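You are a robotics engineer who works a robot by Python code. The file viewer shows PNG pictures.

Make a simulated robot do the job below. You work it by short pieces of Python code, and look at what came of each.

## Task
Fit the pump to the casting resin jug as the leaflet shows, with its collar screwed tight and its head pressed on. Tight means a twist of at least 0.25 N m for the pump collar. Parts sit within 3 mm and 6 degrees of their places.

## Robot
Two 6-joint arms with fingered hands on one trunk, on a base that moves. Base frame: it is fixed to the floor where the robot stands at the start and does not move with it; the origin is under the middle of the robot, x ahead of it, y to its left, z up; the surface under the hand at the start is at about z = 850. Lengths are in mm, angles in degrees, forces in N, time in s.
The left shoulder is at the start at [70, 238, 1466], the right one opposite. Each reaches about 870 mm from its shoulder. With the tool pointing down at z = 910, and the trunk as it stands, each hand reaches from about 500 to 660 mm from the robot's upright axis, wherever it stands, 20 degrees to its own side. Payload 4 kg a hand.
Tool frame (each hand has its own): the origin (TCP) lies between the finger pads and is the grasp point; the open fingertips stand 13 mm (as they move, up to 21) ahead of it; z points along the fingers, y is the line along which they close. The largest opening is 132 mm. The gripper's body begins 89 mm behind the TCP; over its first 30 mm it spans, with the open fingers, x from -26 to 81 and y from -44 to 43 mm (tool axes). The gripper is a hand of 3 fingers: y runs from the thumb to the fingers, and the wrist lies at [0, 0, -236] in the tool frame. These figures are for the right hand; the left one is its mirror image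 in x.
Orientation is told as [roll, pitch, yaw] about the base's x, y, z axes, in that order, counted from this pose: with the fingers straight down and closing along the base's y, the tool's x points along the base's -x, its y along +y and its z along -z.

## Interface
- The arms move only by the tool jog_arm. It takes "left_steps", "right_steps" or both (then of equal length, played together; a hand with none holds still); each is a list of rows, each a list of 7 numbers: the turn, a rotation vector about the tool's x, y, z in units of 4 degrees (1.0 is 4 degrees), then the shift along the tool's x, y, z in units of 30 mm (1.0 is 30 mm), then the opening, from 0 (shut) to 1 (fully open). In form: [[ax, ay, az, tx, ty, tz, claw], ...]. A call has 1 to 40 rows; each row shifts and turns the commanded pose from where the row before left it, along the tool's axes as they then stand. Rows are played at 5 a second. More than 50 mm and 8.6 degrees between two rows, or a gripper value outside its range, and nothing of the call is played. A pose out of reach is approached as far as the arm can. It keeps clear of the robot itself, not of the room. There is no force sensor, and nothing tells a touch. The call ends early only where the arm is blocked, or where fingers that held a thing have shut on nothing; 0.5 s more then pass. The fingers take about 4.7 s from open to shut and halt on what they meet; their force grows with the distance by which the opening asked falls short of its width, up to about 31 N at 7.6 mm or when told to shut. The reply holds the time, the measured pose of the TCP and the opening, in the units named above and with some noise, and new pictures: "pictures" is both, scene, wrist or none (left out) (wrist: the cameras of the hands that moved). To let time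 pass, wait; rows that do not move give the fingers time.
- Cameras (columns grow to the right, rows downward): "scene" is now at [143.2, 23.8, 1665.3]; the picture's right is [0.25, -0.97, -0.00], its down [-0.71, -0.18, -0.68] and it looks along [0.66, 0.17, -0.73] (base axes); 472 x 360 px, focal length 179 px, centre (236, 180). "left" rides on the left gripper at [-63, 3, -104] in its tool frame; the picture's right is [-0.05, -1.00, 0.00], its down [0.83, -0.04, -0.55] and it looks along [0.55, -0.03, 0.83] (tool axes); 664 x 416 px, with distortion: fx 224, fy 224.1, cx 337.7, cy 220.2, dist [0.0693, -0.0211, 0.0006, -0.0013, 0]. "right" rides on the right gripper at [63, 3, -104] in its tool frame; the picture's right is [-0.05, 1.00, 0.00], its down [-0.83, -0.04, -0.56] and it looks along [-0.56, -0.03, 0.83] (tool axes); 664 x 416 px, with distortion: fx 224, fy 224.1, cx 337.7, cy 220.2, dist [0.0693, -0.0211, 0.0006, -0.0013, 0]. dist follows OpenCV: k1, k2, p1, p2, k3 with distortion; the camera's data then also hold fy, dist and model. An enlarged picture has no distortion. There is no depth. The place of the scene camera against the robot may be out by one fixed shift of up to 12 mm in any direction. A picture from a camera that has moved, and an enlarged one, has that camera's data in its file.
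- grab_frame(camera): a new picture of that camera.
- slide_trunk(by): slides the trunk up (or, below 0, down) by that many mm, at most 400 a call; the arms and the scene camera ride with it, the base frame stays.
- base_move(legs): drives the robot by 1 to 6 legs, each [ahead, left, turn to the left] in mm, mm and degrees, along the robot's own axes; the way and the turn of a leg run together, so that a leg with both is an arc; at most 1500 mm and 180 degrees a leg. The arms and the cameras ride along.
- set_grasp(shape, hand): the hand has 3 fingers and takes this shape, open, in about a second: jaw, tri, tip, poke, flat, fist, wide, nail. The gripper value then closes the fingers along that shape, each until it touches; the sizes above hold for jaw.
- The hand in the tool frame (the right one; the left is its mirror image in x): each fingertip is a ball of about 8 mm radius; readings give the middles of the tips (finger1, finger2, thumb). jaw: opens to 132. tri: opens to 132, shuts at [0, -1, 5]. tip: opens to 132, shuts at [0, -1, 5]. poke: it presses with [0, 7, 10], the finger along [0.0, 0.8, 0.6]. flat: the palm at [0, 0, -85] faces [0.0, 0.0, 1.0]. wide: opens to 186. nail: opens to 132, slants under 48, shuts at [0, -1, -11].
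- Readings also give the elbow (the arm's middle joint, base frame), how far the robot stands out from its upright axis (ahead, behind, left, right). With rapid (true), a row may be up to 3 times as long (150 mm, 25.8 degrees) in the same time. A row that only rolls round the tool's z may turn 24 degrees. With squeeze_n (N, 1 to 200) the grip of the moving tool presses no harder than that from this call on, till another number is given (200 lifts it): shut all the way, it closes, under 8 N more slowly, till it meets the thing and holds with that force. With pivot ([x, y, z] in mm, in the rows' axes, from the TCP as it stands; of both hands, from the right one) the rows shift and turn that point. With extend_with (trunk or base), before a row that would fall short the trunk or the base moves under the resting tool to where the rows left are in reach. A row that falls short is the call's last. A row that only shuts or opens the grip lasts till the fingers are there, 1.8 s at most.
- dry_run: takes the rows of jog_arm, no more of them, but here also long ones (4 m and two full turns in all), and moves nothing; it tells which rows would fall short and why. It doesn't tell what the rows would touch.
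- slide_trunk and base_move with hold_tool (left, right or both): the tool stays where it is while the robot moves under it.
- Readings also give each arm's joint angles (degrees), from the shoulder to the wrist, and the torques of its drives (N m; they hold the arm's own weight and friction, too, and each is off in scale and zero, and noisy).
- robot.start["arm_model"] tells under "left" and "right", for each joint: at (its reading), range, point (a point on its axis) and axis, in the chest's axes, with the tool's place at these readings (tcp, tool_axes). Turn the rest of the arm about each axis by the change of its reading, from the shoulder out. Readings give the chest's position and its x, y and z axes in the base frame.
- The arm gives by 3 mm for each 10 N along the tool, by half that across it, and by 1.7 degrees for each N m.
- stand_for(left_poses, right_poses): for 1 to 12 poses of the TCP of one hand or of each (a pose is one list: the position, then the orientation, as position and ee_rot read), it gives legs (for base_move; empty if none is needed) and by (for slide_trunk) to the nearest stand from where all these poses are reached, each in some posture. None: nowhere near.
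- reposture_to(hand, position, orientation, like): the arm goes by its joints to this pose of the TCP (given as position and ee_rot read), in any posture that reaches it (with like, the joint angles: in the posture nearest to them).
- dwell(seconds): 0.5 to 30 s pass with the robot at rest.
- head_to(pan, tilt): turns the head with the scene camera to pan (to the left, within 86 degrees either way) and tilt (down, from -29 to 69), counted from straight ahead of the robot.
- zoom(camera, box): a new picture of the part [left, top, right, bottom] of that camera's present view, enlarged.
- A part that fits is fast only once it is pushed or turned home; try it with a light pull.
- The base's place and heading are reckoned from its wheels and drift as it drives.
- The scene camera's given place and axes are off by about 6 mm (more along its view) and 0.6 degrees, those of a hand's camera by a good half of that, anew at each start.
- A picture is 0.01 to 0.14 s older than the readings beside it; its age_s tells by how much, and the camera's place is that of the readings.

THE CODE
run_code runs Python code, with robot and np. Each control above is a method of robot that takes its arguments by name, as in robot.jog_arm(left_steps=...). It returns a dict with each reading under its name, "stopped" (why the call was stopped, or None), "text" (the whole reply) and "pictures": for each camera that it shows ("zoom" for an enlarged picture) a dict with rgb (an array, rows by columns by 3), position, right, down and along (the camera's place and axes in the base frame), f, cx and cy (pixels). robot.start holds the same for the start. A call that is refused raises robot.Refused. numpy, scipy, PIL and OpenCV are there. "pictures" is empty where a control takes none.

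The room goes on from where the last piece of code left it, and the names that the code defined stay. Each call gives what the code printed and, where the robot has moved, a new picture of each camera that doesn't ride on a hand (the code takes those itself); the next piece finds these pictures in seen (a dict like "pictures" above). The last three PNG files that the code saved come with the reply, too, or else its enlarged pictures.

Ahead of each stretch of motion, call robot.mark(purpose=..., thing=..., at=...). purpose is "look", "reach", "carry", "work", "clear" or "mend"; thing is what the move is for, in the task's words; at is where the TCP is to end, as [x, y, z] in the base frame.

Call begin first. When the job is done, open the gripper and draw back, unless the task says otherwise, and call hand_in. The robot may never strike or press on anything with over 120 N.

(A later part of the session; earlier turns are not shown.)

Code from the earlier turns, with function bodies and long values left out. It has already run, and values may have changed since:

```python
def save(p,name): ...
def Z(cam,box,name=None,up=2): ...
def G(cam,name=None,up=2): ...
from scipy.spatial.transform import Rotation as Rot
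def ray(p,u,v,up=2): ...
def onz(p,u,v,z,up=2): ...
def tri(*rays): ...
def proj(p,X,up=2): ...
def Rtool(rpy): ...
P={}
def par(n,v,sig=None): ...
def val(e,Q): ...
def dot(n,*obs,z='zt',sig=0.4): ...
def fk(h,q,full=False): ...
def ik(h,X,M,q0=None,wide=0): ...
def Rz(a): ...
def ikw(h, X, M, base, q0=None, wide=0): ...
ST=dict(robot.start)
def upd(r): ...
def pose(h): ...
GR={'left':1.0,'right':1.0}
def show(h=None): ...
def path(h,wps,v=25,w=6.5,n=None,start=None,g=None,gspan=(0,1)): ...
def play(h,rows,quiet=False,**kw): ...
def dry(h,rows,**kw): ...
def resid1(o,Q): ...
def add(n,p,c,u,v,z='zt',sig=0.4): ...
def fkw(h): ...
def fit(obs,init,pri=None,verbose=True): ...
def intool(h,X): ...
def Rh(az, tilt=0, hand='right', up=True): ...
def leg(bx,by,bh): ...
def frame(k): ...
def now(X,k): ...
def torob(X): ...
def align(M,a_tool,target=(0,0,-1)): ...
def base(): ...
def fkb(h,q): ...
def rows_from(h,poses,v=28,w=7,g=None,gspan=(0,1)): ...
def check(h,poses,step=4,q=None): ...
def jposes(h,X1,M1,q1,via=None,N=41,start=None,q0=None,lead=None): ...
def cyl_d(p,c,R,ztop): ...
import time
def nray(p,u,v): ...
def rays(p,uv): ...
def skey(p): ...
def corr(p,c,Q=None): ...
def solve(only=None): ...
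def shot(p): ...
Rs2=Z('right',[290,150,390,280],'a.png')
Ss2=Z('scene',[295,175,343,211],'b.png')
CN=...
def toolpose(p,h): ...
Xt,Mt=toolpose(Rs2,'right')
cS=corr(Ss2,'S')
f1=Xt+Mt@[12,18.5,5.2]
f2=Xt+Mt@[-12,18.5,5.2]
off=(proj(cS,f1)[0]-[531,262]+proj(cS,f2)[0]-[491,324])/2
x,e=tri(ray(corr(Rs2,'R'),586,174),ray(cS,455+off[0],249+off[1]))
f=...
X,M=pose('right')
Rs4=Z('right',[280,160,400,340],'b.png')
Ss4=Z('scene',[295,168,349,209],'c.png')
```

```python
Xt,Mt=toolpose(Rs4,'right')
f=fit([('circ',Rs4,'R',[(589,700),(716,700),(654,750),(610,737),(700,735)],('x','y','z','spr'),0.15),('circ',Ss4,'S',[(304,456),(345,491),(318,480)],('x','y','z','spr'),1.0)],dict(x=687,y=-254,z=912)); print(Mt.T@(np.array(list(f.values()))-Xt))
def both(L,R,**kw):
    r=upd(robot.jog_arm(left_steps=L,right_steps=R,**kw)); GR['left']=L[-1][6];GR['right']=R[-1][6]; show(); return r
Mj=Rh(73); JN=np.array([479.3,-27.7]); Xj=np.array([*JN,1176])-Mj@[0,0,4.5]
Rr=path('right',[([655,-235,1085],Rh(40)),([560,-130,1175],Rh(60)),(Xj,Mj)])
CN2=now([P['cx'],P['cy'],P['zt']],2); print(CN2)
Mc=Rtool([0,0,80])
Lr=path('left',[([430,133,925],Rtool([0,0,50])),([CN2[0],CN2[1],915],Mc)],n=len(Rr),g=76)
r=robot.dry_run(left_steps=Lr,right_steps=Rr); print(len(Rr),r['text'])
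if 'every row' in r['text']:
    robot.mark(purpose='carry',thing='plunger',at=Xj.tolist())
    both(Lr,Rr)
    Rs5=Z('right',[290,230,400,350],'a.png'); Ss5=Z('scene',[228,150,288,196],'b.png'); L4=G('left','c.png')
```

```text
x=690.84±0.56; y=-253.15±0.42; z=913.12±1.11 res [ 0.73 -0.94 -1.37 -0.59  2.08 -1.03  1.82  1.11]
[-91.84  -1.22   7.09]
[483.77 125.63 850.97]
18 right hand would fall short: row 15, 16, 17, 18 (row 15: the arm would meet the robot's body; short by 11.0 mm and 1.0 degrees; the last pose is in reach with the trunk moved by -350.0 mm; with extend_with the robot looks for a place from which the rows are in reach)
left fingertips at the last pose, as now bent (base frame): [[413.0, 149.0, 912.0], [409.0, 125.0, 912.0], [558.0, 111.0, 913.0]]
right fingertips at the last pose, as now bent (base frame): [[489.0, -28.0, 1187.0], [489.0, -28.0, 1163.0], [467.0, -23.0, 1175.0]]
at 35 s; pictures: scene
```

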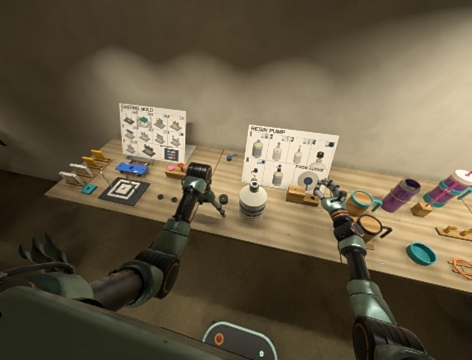

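```python
for z in (1145-110,1058-110):
    r=dry('left',path('left',[([430,80,1000],Rtool([0,0,50])),([*JN,z],Mc)]))
Mj=Rh(86); Xj=np.array([*JN,1174])-Mj@[0,-0.7,6]
Rr=path('right',[([655,-235,1085],Rh(44)),([560,-130,1173],Rh(70)),(Xj,Mj)])
Lr=path('left',[([430,133,925],Rtool([0,0,50])),([CN2[0],CN2[1],915],Mc)],n=len(Rr),g=76)
r=robot.dry_run(left_steps=Lr,right_steps=Rr); print(len(Rr),r['text'])
if 'every row' in r['text']:
    robot.mark(purpose='carry',thing='plunger',at=Xj.tolist())
    both(Lr,Rr)
    Rs5=Z('right',[290,230,400,350],'a.png'); Ss5=Z('scene',[228,150,288,196],'b.png'); L4=G('left','c.png')
```

```text
13 left hand would fall short: row 10, 11, 12, 13 (row 10: the arm would meet the robot's body; short by 3.0 mm and 1.0 degrees; no clear posture reaches the last pose from here; it does with the base 0.0 mm ahead and -300.0 to the left; it does with the tool turned by [-15.0, 3.0, 0.0] degrees about the base axes; with extend_with the robot looks for a place from which the rows are in reach)
left fingertips at the last pose, as now bent (base frame): [[408.0, -4.0, 1031.0], [404.0, -28.0, 1031.0], [553.0, -42.0, 1032.0]]
13 left hand would fall short: row 10, 11, 12, 13 (row 10: the arm would meet the robot's body; short by 5.0 mm and 1.0 degrees; the last pose is in reach with the trunk moved by 100.0 mm; with extend_with the robot looks for a place from which the rows are in reach)
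left fingertips at the last pose, as now bent (base frame): [[408.0, -4.0, 944.0], [404.0, -28.0, 944.0], [553.0, -42.0, 945.0]]
18 every row is in reach
left fingertips at the last pose, as now bent (base frame): [[413.0, 149.0, 912.0], [409.0, 125.0, 912.0], [558.0, 111.0, 913.0]]
right fingertips at the last pose, as now bent (base frame): [[489.0, -27.0, 1186.0], [489.0, -27.0, 1162.0], [467.0, -27.0, 1174.0]]
left [483.8, 126.4, 916.5] [0.1, 0.2, 79.9] gap 75.3 tips [[-11.8, 45.0, 4.9], [11.8, 45.3, 4.9], [-0.4, -46.6, 3.7]] 
   q [45.0, -2.6, 0.0, 46.2, -1.8, -91.2, 157.1] tau [17.34, -1.2, -0.35, 6.64, -0.06, -0.11, 0.02]
right [481.1, -32.6, 1172.6] [-26.3, 89.9, -120.2] gap 4.7 tips [[11.7, 10.6, 4.6], [-12.6, 11.1, 6.0], [-0.1, -10.2, 3.8]] 
   q [20.5, -11.7, 0.0, 88.5, 72.2, -72.5, 19.8] tau [14.09, -7.52, -0.05, 8.86, 0.6, 0.21, 0.02]
t 39.9 stopped None base [-84.8, -238.7, 14.3] chest [-74.7, -238.0, 1382.8]
at 40 s; pictures: scene, a.png, b.png, c.png
```

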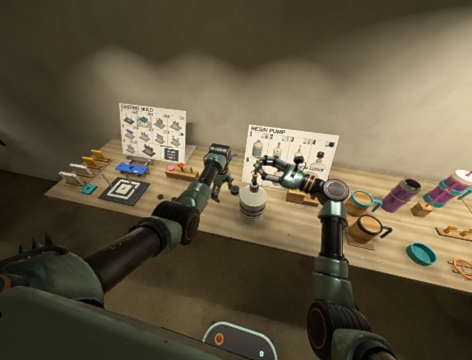

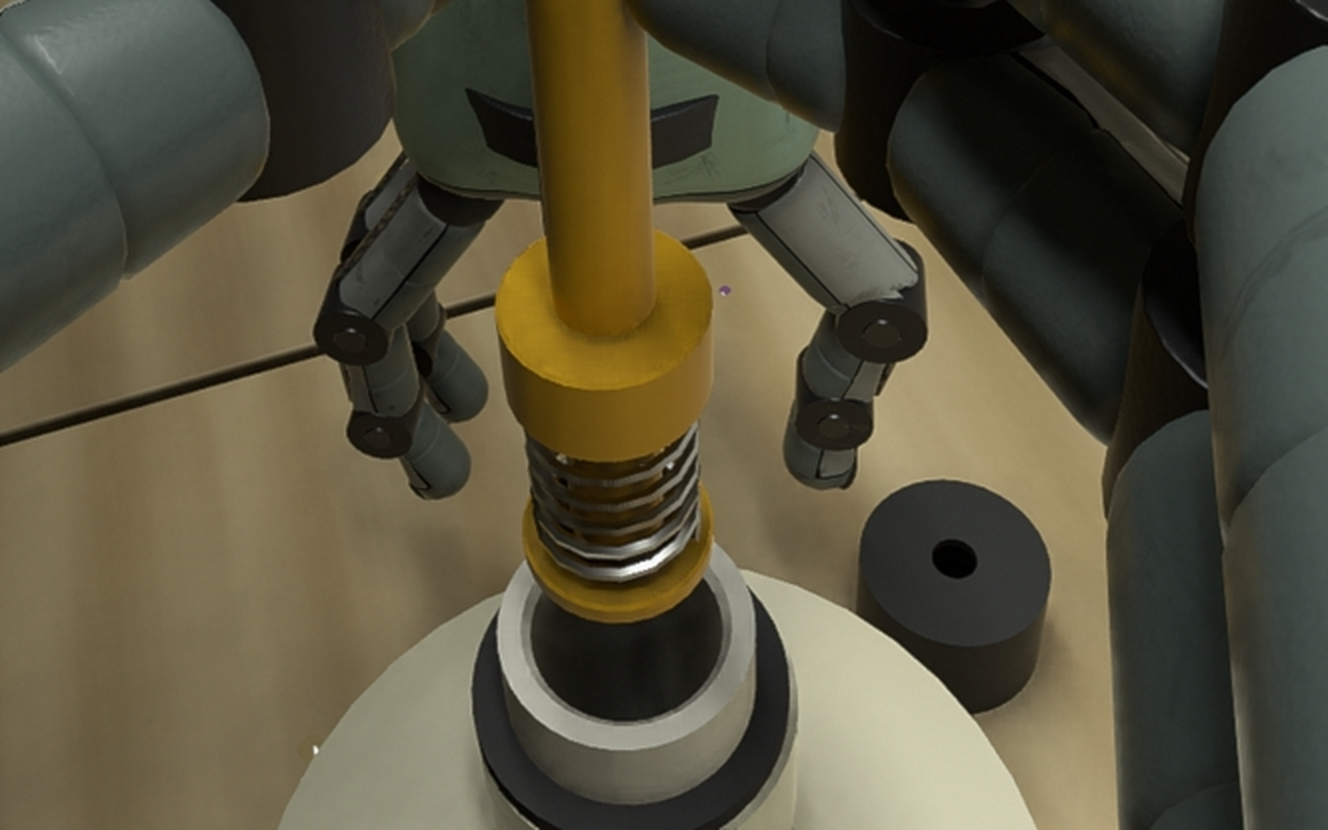

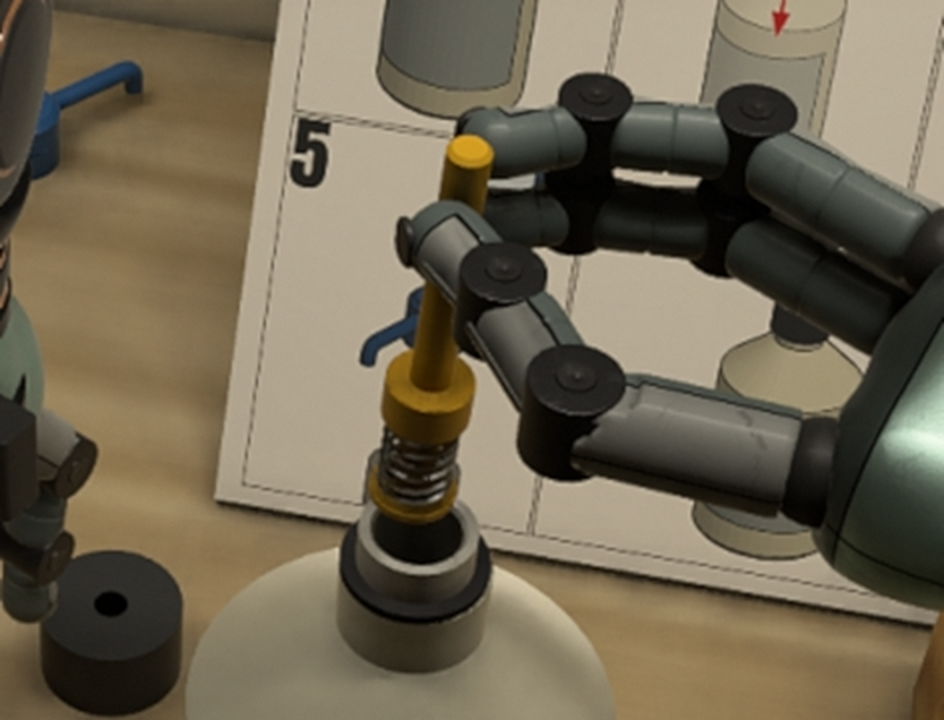

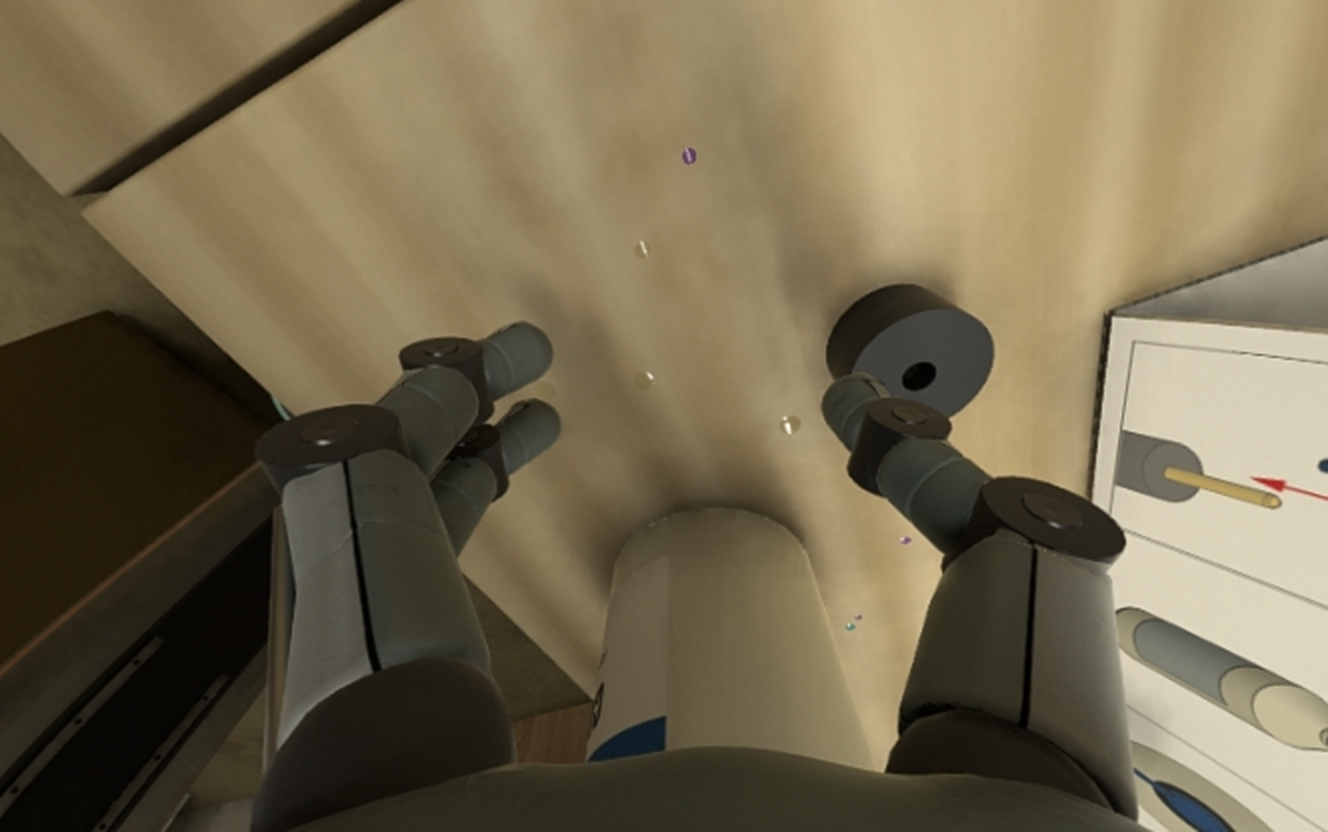

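```python
print('collar',onz(corr(L4,'L'),919,375.5,881),onz(corr(Rs5,'R'),954,559,881),onz(corr(Ss5,'S'),111,604,881))
print('dots',onz(corr(L4,'L'),689,156,851),now([P['_d5x'],P['_d5y'],851],2),onz(corr(L4,'L'),790,424,851),now([P['_d4x'],P['_d4y'],851],2))
k=skey(Ss5)
obs=[('circ',Rs5,'R',[(497,630),(756,625),(628,750)],('x','y','z','pr'),0.15),('circ',Rs5,'R',[(530,625),(723,622)],('x','y','z-1','pri'),0.15),
('circ',Ss5,'S',[(357,533),(479,535),(418,577)],('x','y','z','pr'),0.3),
('circ',Rs5,'R',[(523,520),(714,518),(620,612)],('x1','y1','z1','spr'),0.15),('circ',Ss5,'S',[(370,485),(458,487),(414,518)],('x1','y1','z1','spr'),0.3),
('circ',Rs5,'R',[(496,305),(712,300),(606,388)],('x2','y2','z2','spr'),0.15),('circ',Ss5,'S',[(383,380),(476,383),(429,412)],('x2','y2','z2','spr'),0.3)]
f=fit(obs,{'x':479,'y':-27,'z':1068,'x1':479,'y1':-27,'z1':1082,'x2':479,'y2':-27,'z2':1120,k+'a':0,k+'b':0,k+'c':0},pri={k+'a':(0,1.5),k+'b':(0,1.5),k+'c':(0,1.5)})
print('stem top',onz(corr(Ss5,'S',{**P,**f}),470,151,f['z2']+69.6))
Sw=Z('scene',[150,120,472,360],'a.png'); R6=G('right','b.png')
print(ST['right_elbow'],torob(ST['right_elbow']))
```

```text
collar [564.55 105.18 881.  ] [562.2  103.57 881.  ] [561.32 103.95 881.  ]
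dots [493.35 177.75 851.  ] [489.79 177.85 851.  ] [527.59  71.23 851.  ] [524.07  71.06 851.  ]
x=479.99±0.08; y=-25.21±0.41; z=1067.86±0.69; x1=479.95±0.11; y1=-22.96±0.45; z1=1082.92±0.68; x2=480.21±0.11; y2=-23.67±0.47; z2=1118.96±0.58; _s537_m1797_15823a=-0.38±0.99; _s537_m1797_15823b=1.64±0.46; _s537_m1797_15823c=0.20±1.09 res [-0.23  0.02 -0.04  0.6   0.43 -0.18 -0.1   0.33 -0.02 -0.05  0.03 -0.43
 -0.46 -0.06 -0.57 -0.65 -0.04  0.03  0.2  -0.17 -0.26  1.09  0.14]
stem top [ 480.41  -26.83 1188.56]
[165.1, -355.6, 1098.6] [ 213.28 -175.   1098.6 ]
at 40 s; pictures: a.png, b.png
```

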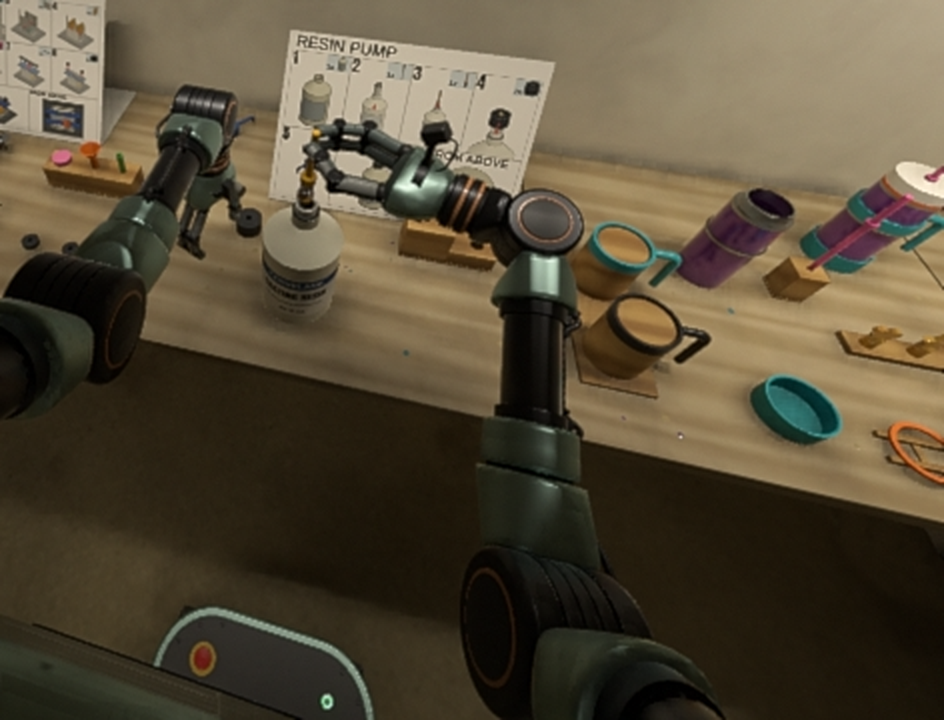

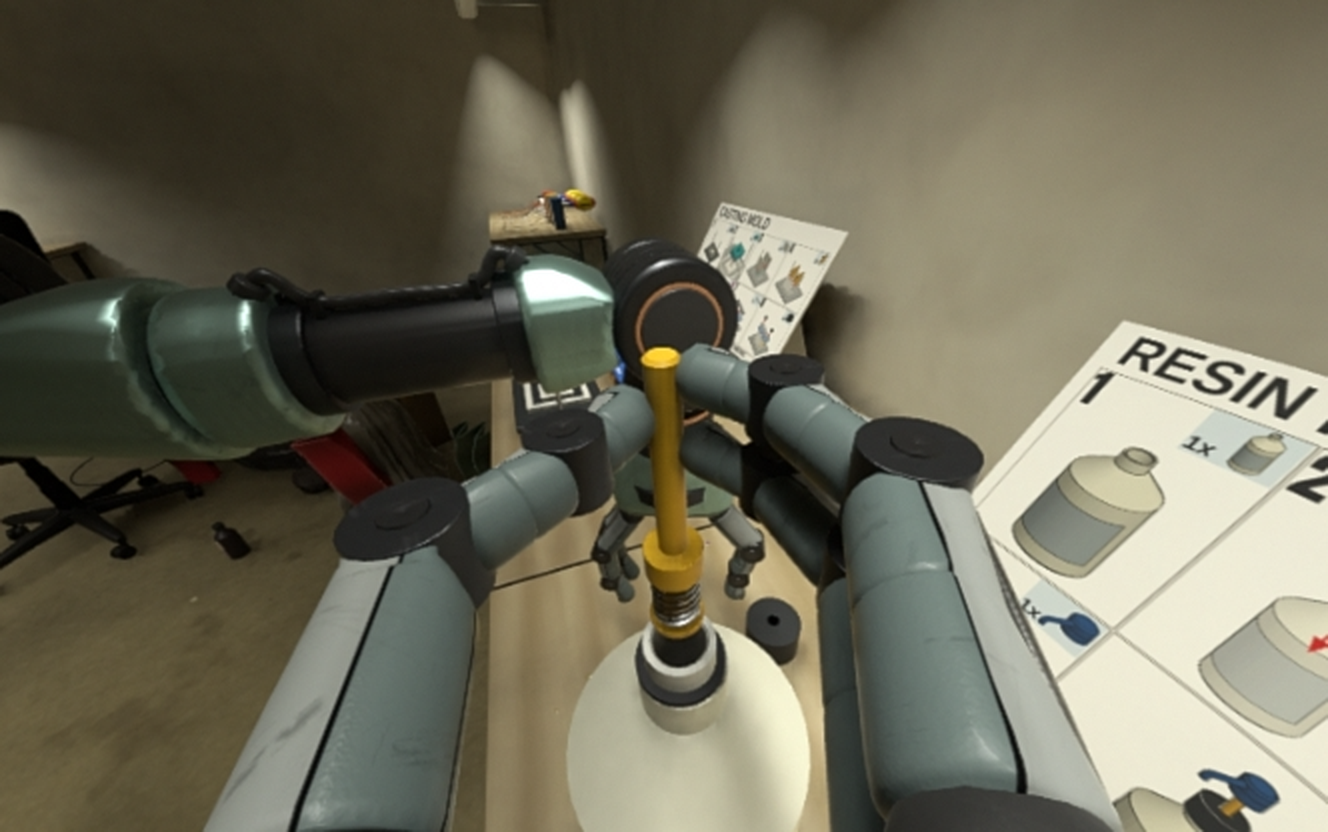

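```python
Xt,Mt=toolpose(Rs5,'right')
foot=np.array([f['x1'],f['y1'],f['z1']]); footT=Mt.T@(foot-Xt); axT=Mt.T@np.array([-0.45,3.2,-105])
M1=align(Mt,axT); X1=np.array([f['x'],f['y'],f['z1']-9.5])-M1@footT
robot.mark(purpose='carry',thing='plunger',at=[float(X1[0]),float(X1[1]),1099])
play('right',path('right',[(X1,M1)],start=(Xt,Mt),n=3))
Rs6=Z('right',[300,260,380,350],'a.png'); Ss6=Z('scene',[238,162,272,190],'b.png')
```

```text
time_s: 41.3
left_position: [483.9, 126.2, 916.6]
left_ee_rot: [0.1, 0.2, 79.8]
left_finger_gap: 75.3
left_shape: jaw
left_fingertips: [[-11.8, 45.0, 4.9], [11.8, 45.3, 4.9], [-0.4, -46.6, 3.7]]
left_joint angles: [45.1, -2.6, 0.0, 46.1, -1.8, -91.2, 157.1]
left_joint torques: [17.35, -0.94, -0.84, 6.36, -0.01, -0.04, 0.04]
left_elbow: [170.3, 56.2, 1179.8]
right_position: [480.1, -31.6, 1168.1]
right_ee_rot: [26.7, 89.0, -67.1]
right_finger_gap: 5.0
right_shape: jaw
right_fingertips: [[11.7, 10.6, 4.6], [-12.4, 10.5, 5.2], [-0.1, -10.2, 3.8]]
right_joint angles: [20.5, -11.7, 0.0, 88.3, 71.4, -72.6, 19.4]
right_joint torques: [14.61, -10.56, 0.11, 8.39, 0.67, 0.25, -0.03]
right_elbow: [165.1, -355.6, 1098.6]
right joints allow a turn about the tool's z of: [150.0, -190.0]
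trunk travel left (down, up): [-829.0, 111.0]
robot x, y, heading: [-84.8, -238.7, 14.3]
stands out: [709.0, 257.0, 297.0, 302.0]
chest position: [-74.8, -238.0, 1382.8]
chest axes: [[0.9682, 0.2503, -0.0031], [-0.2503, 0.9682, -0.0003], [0.003, 0.0011, 1.0]]
head pan, tilt: [14.6, 46.9]
stopped in row 3 (right hand): the arm was blocked; the commanded pose is now the measured one
right [480.1, -31.6, 1168.1] [26.7, 89.0, -67.1] gap 5.0 tips [[11.7, 10.6, 4.6], [-12.4, 10.5, 5.2], [-0.1, -10.2, 3.8]] 
   q [20.5, -11.7, 0.0, 88.3, 71.4, -72.6, 19.4] tau [14.61, -10.56, 0.11, 8.39, 0.67, 0.25, -0.03]
t 41.3 stopped stopped in row 3 (right hand): the arm was blocked; the commanded pose is now the measured one base [-84.8, -238.7, 14.3] chest [-74.8, -238.0, 1382.8]
at 41 s; pictures: scene, a.png, b.png
```

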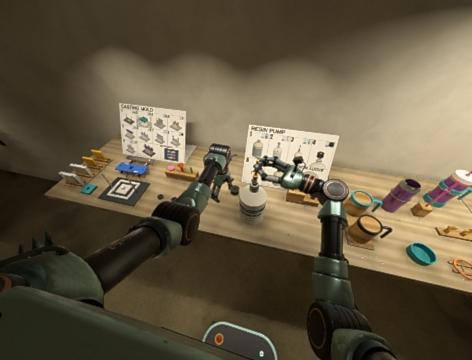

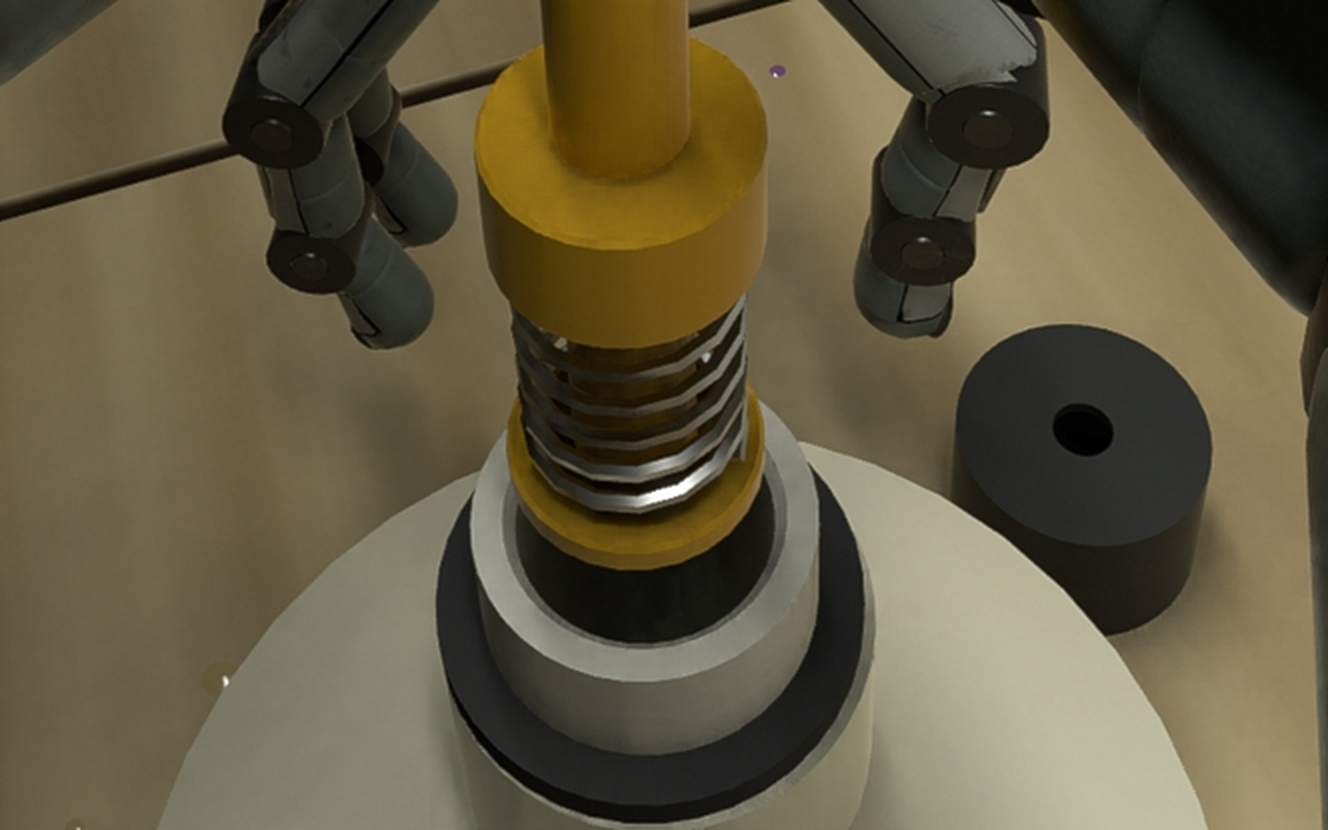

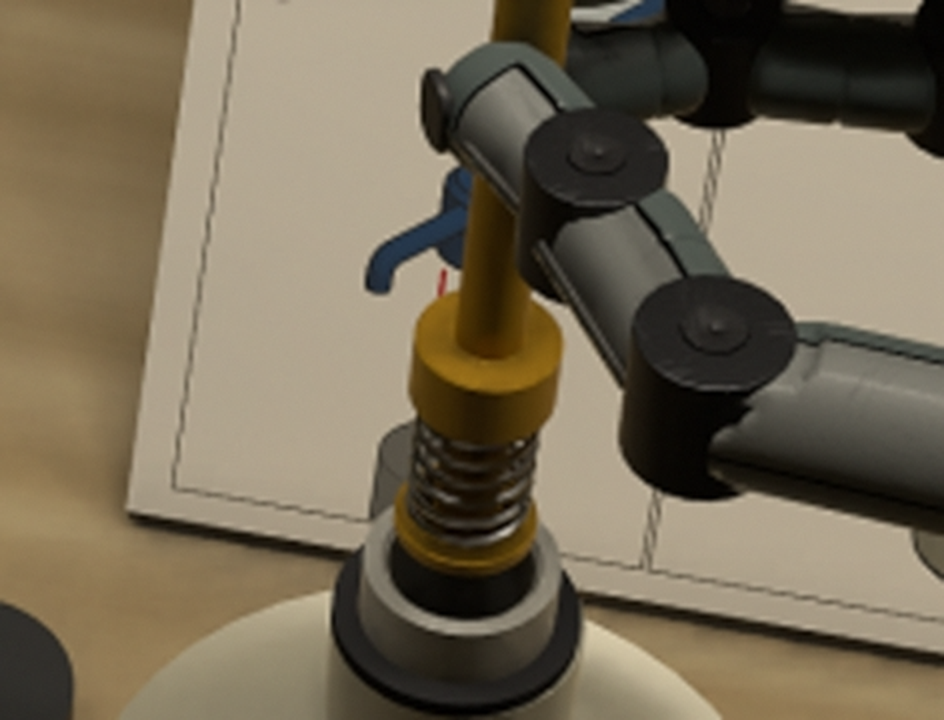

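```python
Xt,Mt=toolpose(Rs6,'right')
M2=Rz(15)@M1; X2=np.array([f['x'],f['y'],f['z1']-8])-M2@footT
q,e=ikw('right',X2,M2,base(),q0=ST['right_joint angles']); print(q,e,ikw('right',X2-[0,0,70],M2,base(),q0=q),ikw('right',Xt,Mt,base(),q0=q))
robot.mark(purpose='mend',thing='plunger',at=X2.tolist())
play('right',path('right',[(X2,M2)],start=(Xt,Mt),n=5))
Rs6=Z('right',[300,260,380,350],'a.png'); Ss6=Z('scene',[238,162,272,190],'b.png')
```

```text
[ 32.58  -7.87   0.    69.79  80.09 -84.54  12.67] 2.827117078053816e-13 (array([ 32.28,  -7.  ,   0.  ,  57.68,  82.21, -83.04,   0.26]), np.float64(5.169327860529176e-13)) (array([ 20.62, -11.76,   0.  ,  87.51,  71.47, -72.44,  19.12]), np.float64(2.3140031925207777e-13))
right [481.3, -32.9, 1165.8] [10.8, 88.3, -68.0] gap 5.0 tips [[11.7, 10.6, 4.6], [-12.4, 10.5, 5.2], [-0.1, -10.2, 3.8]] 
   q [32.1, -7.7, 0.0, 71.5, 80.2, -84.7, 13.4] tau [15.31, -2.38, 0.03, 9.19, 0.59, 0.18, 0.04]
t 42.7 stopped None base [-84.8, -238.7, 14.3] chest [-74.2, -238.2, 1382.8]
at 43 s; pictures: scene, a.png, b.png
```

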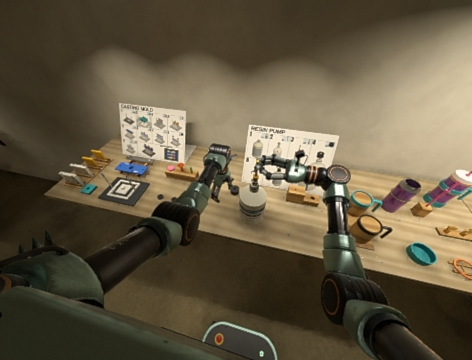

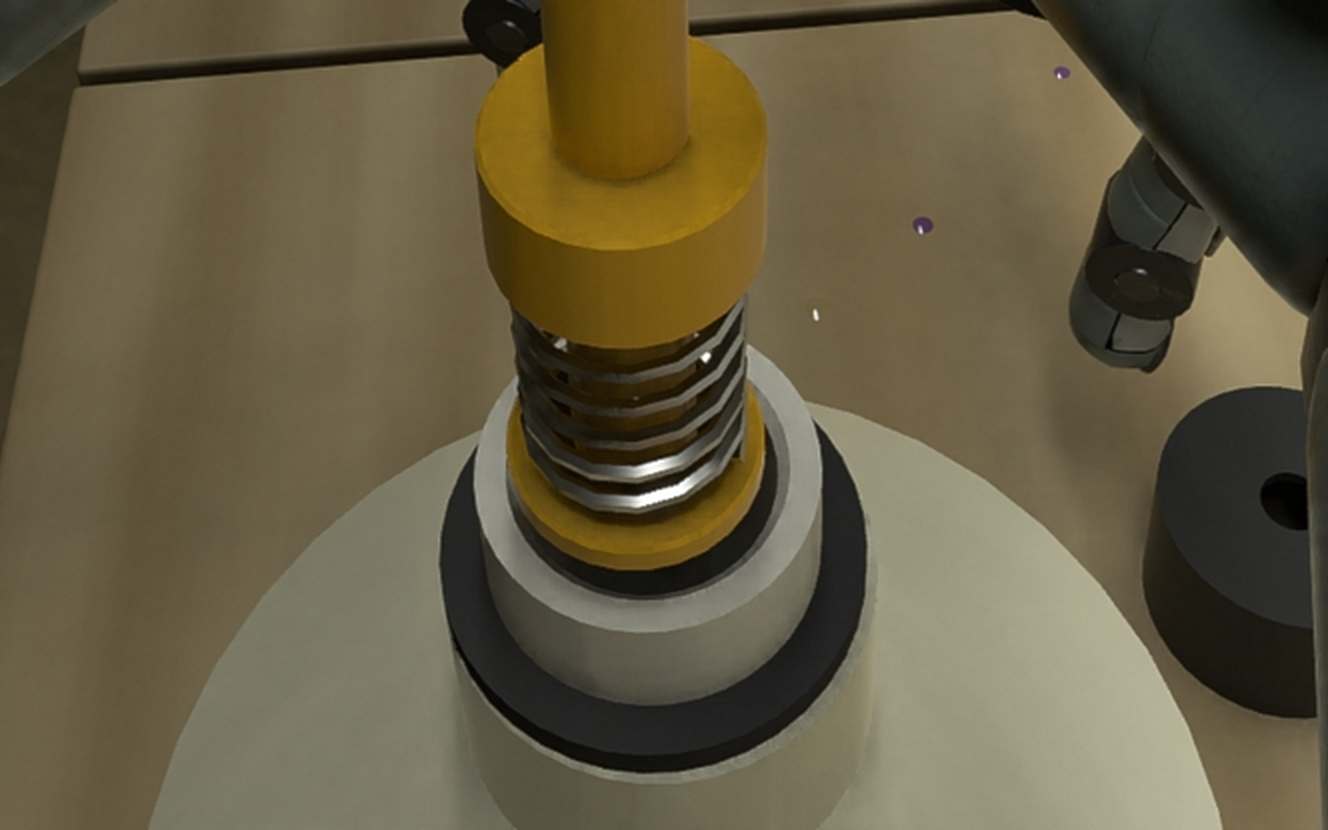

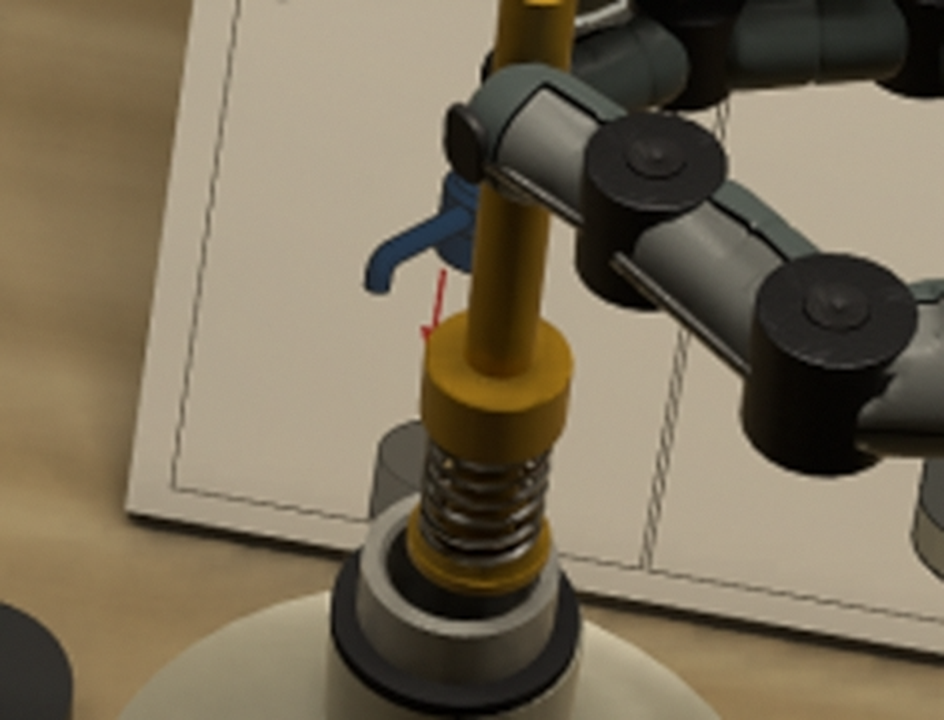

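```python
k=skey(Ss6)
obs=[('circ',Rs6,'R',[(474,478),(823,470),(652,633)],('x','y','z','pr'),0.15),('circ',Rs6,'R',[(777,472),(650,596)],('x','y','z-1','pri'),0.3),
('circ',Ss6,'S',[(359,560),(559,567),(459,640)],('x','y','z','pr'),0.25),
('circ',Rs6,'R',[(507,445),(764,440),(640,556)],('x1','y1','z1','spr'),0.15),('circ',Ss6,'S',[(408,537),(552,540),(480,588)],('x1','y1','z1','spr'),0.25),
('circ',Rs6,'R',[(475,142),(767,136),(622,251)],('x2','y2','z2','spr'),0.15),('circ',Ss6,'S',[(423,358),(574,364),(498,413)],('x2','y2','z2','spr'),0.25)]
f=fit(obs,{'x':479,'y':-27,'z':1068,'x1':479,'y1':-27,'z1':1082,'x2':479,'y2':-27,'z2':1120,k+'a':0,k+'b':0,k+'c':0},pri={k+'a':(0,1.5),k+'b':(0,1.5),k+'c':(0,1.5)})
```

```text
x=479.05±0.14; y=-24.89±0.42; z=1067.92±0.76; x1=478.88±0.15; y1=-27.57±0.43; z1=1076.24±0.75; x2=479.29±0.16; y2=-26.96±0.46; z2=1112.56±0.64; _s542_m1800_15823a=-1.20±1.02; _s542_m1800_15823b=2.29±0.46; _s542_m1800_15823c=0.38±1.11 res [ 0.06  0.13 -0.   -0.31  0.33 -0.38 -0.59 -0.28 -0.5  -0.63  0.18 -0.37
 -0.43 -0.21 -0.58 -0.42 -0.4  -0.45  0.12  0.61 -0.8   1.53  0.25]
at 43 s; pictures: none, as the robot has not moved
```

```python
X,M=pose('right')
robot.mark(purpose='carry',thing='plunger',at=[480,-31,1099])
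play('right',path('right',[(X+[0.2,2.4,-3],None),(X+[0.2,2.4,-16],None)],n=5))
Rs7=Z('right',[300,240,380,340],'a.png'); Ss7=Z('scene',[238,162,272,190],'b.png')
```

```text
right [482.0, -29.6, 1150.7] [10.5, 88.2, -68.4] gap 5.1 tips [[11.7, 10.6, 4.6], [-12.4, 10.5, 5.2], [-0.1, -10.2, 3.8]] 
   q [31.9, -7.8, 0.0, 68.6, 80.3, -84.1, 10.4] tau [15.76, -1.7, -0.13, 8.76, 0.66, 0.12, 0.01]
t 43.9 stopped None base [-84.8, -238.7, 14.3] chest [-74.4, -238.1, 1382.8]
at 44 s; pictures: scene, a.png, b.png
```

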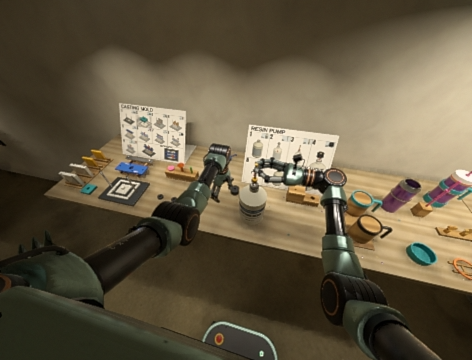

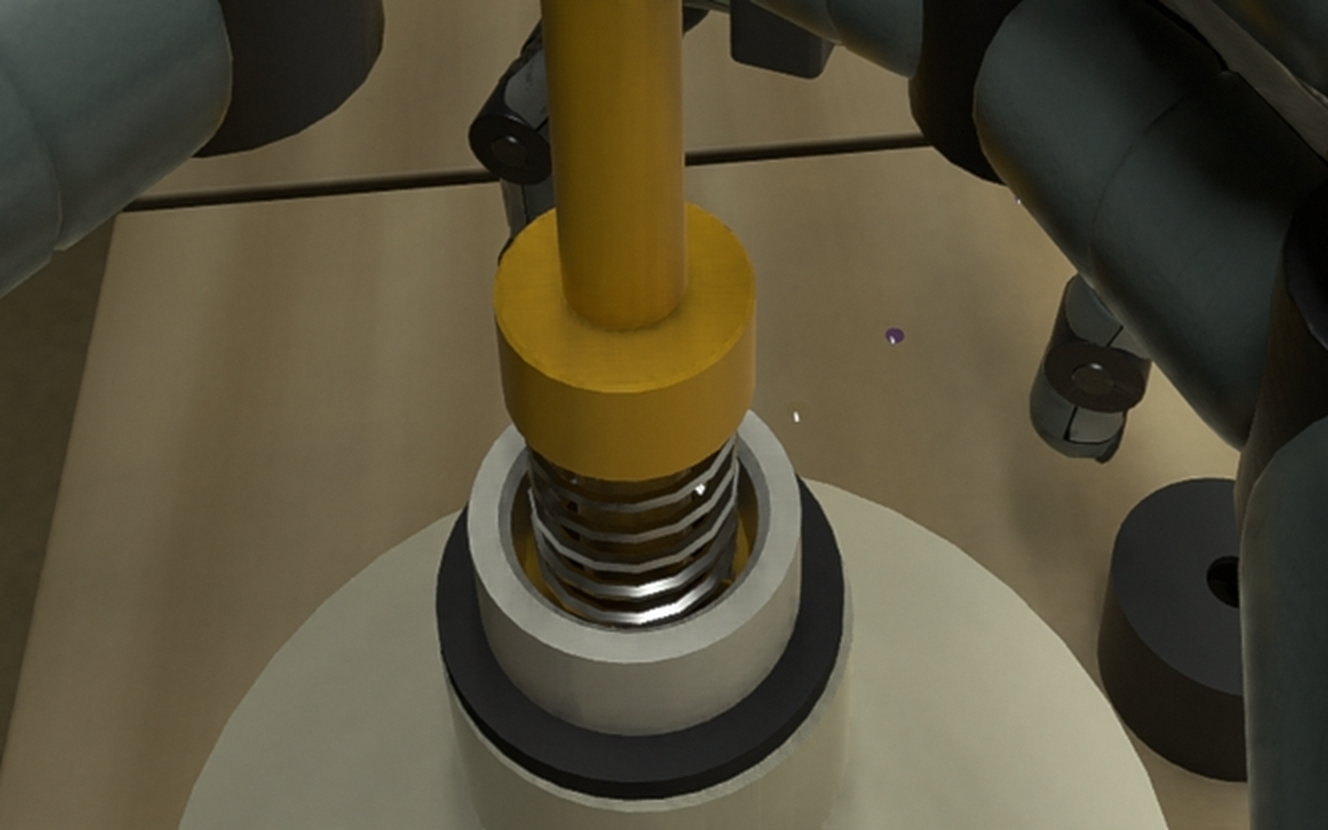

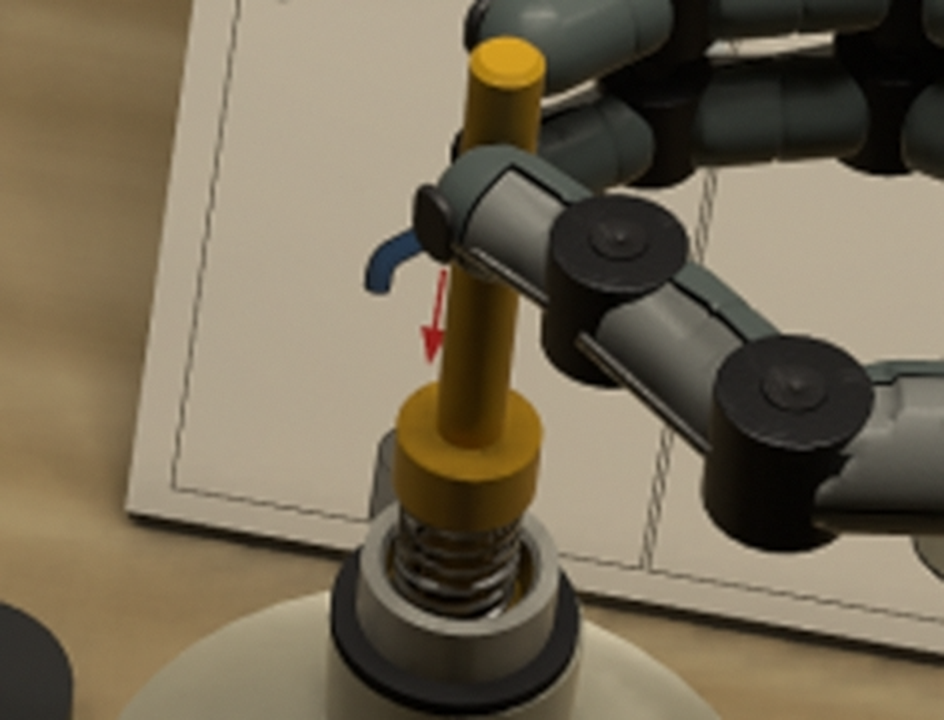

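```python
X,M=pose('right')
play('right',path('right',[(X+[-0.3,-0.4,-15],None),(X+[-0.4,-0.6,-52],None)],n=8))
Rs8=Z('right',[290,150,390,280],'a.png'); Ss8=Z('scene',[238,162,272,190],'b.png')
print(toolpose(Rs8,'right')[0])
```

```text
right [481.4, -31.4, 1102.2] [21.8, 88.4, -57.1] gap 4.7 tips [[11.7, 10.6, 4.6], [-12.4, 10.5, 5.2], [-0.1, -10.2, 3.8]] 
   q [31.8, -7.2, 0.0, 59.9, 82.2, -83.0, 1.3] tau [12.84, -0.81, -0.04, 4.77, -0.47, 0.04, 0.02]
t 45.8 stopped None base [-84.8, -238.7, 14.3] chest [-76.8, -238.2, 1382.5]
[ 481.22  -31.96 1102.66]
at 46 s; pictures: scene, a.png, b.png
```

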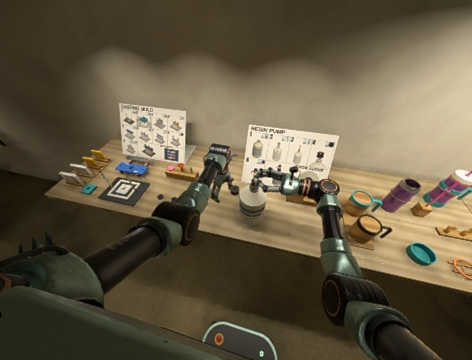

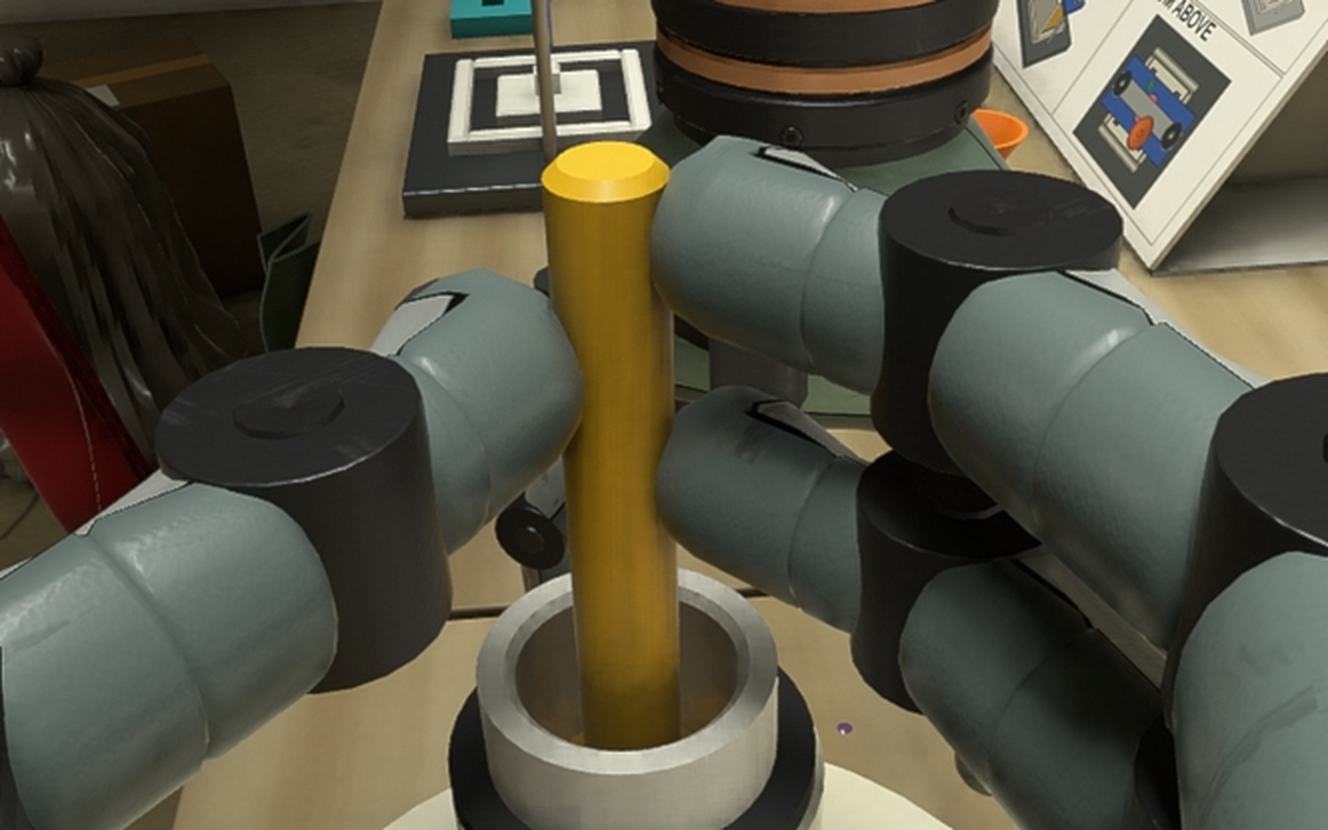

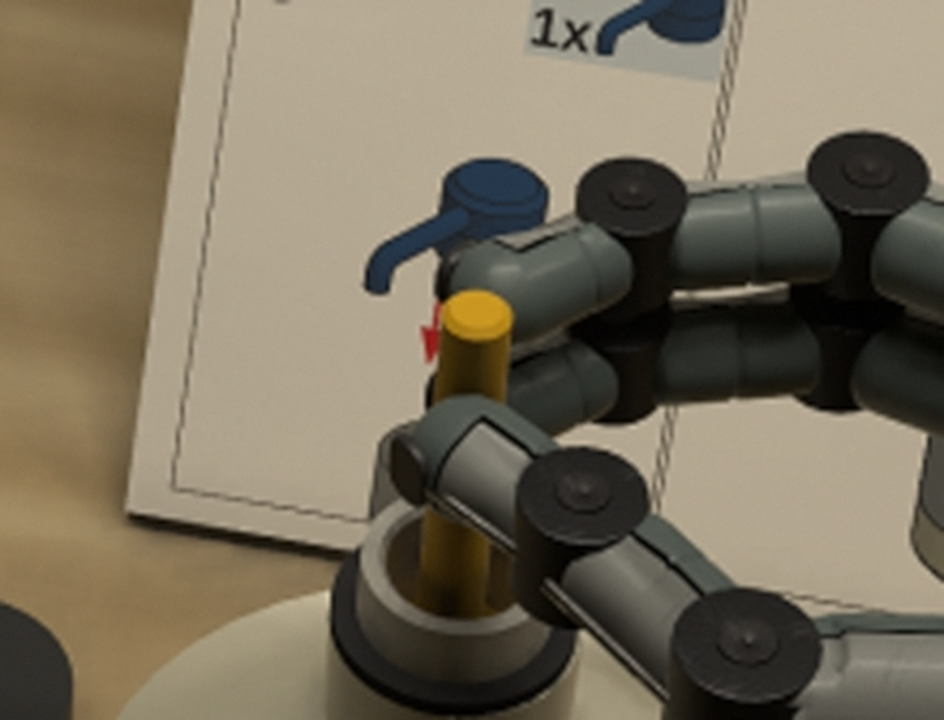

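```python
X,M=pose('right')
robot.mark(purpose='clear',thing='plunger',at=(X-M[:,2]*50+[0,0,4]).tolist())
rows=[[0,0,0,4/30,0,0,0.0],[0,0,0,0,0,0,28/132]]; GR['right']=28/132
rows+=path('right',[(X-M[:,2]*50+[0,0,4],None)],n=5,g=50)
play('right',rows)
Rs9=Z('right',[290,130,390,280],'a.png'); Ss9=Z('scene',[238,162,272,190],'b.png')
def onerow(h,X1,M1,n=6):
    X0,M0=pose(h); rv=Rot.from_matrix(M1@M0.T).as_rotvec(); rows=[];Xp,Mp=X0,M0
    for t in np.linspace(0,1,n+1)[1:]:
        X=X0+(X1-X0)*t; M=Rot.from_rotvec(rv*t).as_matrix()@M0
        rows.append([float(x) for x in [*(np.degrees(Rot.from_matrix(Mp.T@M).as_rotvec())/4),*(Mp.T@(X-Xp)/30),GR[h]]]); Xp,Mp=X,M
    return rows
t=time.time()
for pitch,el in ((20,88),(30,60),(40,50),(50,45),(60,40),(70,35)):
    lim=None
    for roll in np.arange(-10,-23.5,-1):
        q=np.array([pitch,roll,0,el,80,-20,0.]); X1,M1=fkb('right',q)
        tx=robot.dry_run(right_steps=onerow('right',X1,Rot.from_matrix(M1).as_matrix()))['text']
        if 'every row' not in tx: lim=(roll,tx[:130]);break
    print(pitch,el,lim)
print(time.time()-t)
```

```text
right [490.6, -79.6, 1107.1] [10.1, 88.2, -68.8] gap 47.5 tips [[12.1, 32.0, 4.4], [-11.9, 32.6, 6.6], [-0.2, -33.7, 5.1]] 
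   q [30.4, -1.6, 0.0, 64.2, 86.5, -86.0, 4.2] tau [15.52, -0.54, -0.05, 8.62, 0.67, -0.04, -0.02]
t 48.4 stopped None base [-84.8, -238.7, 14.3] chest [-76.5, -237.7, 1381.9]
20 88 (np.float64(-12.0), "right hand would fall short: row 6 (row 6: the arm would meet the robot's body; short by 4.0 mm and 1.0 degrees; the last pose is ")
30 60 (np.float64(-16.0), "right hand would fall short: row 6 (row 6: the arm would meet the robot's body; short by 12.0 mm and 4.0 degrees; the last pose is")
40 50 (np.float64(-19.0), "right hand would fall short: row 6 (row 6: the arm would meet the robot's body; short by 15.0 mm and 4.0 degrees; the last pose is")
50 45 (np.float64(-22.0), "right hand would fall short: row 6 (row 6: the arm would meet the robot's body; short by 29.0 mm and 5.0 degrees; the last pose is")
60 40 None
70 35 None
12.01436972618103
at 48 s; pictures: scene, a.png, b.png
```

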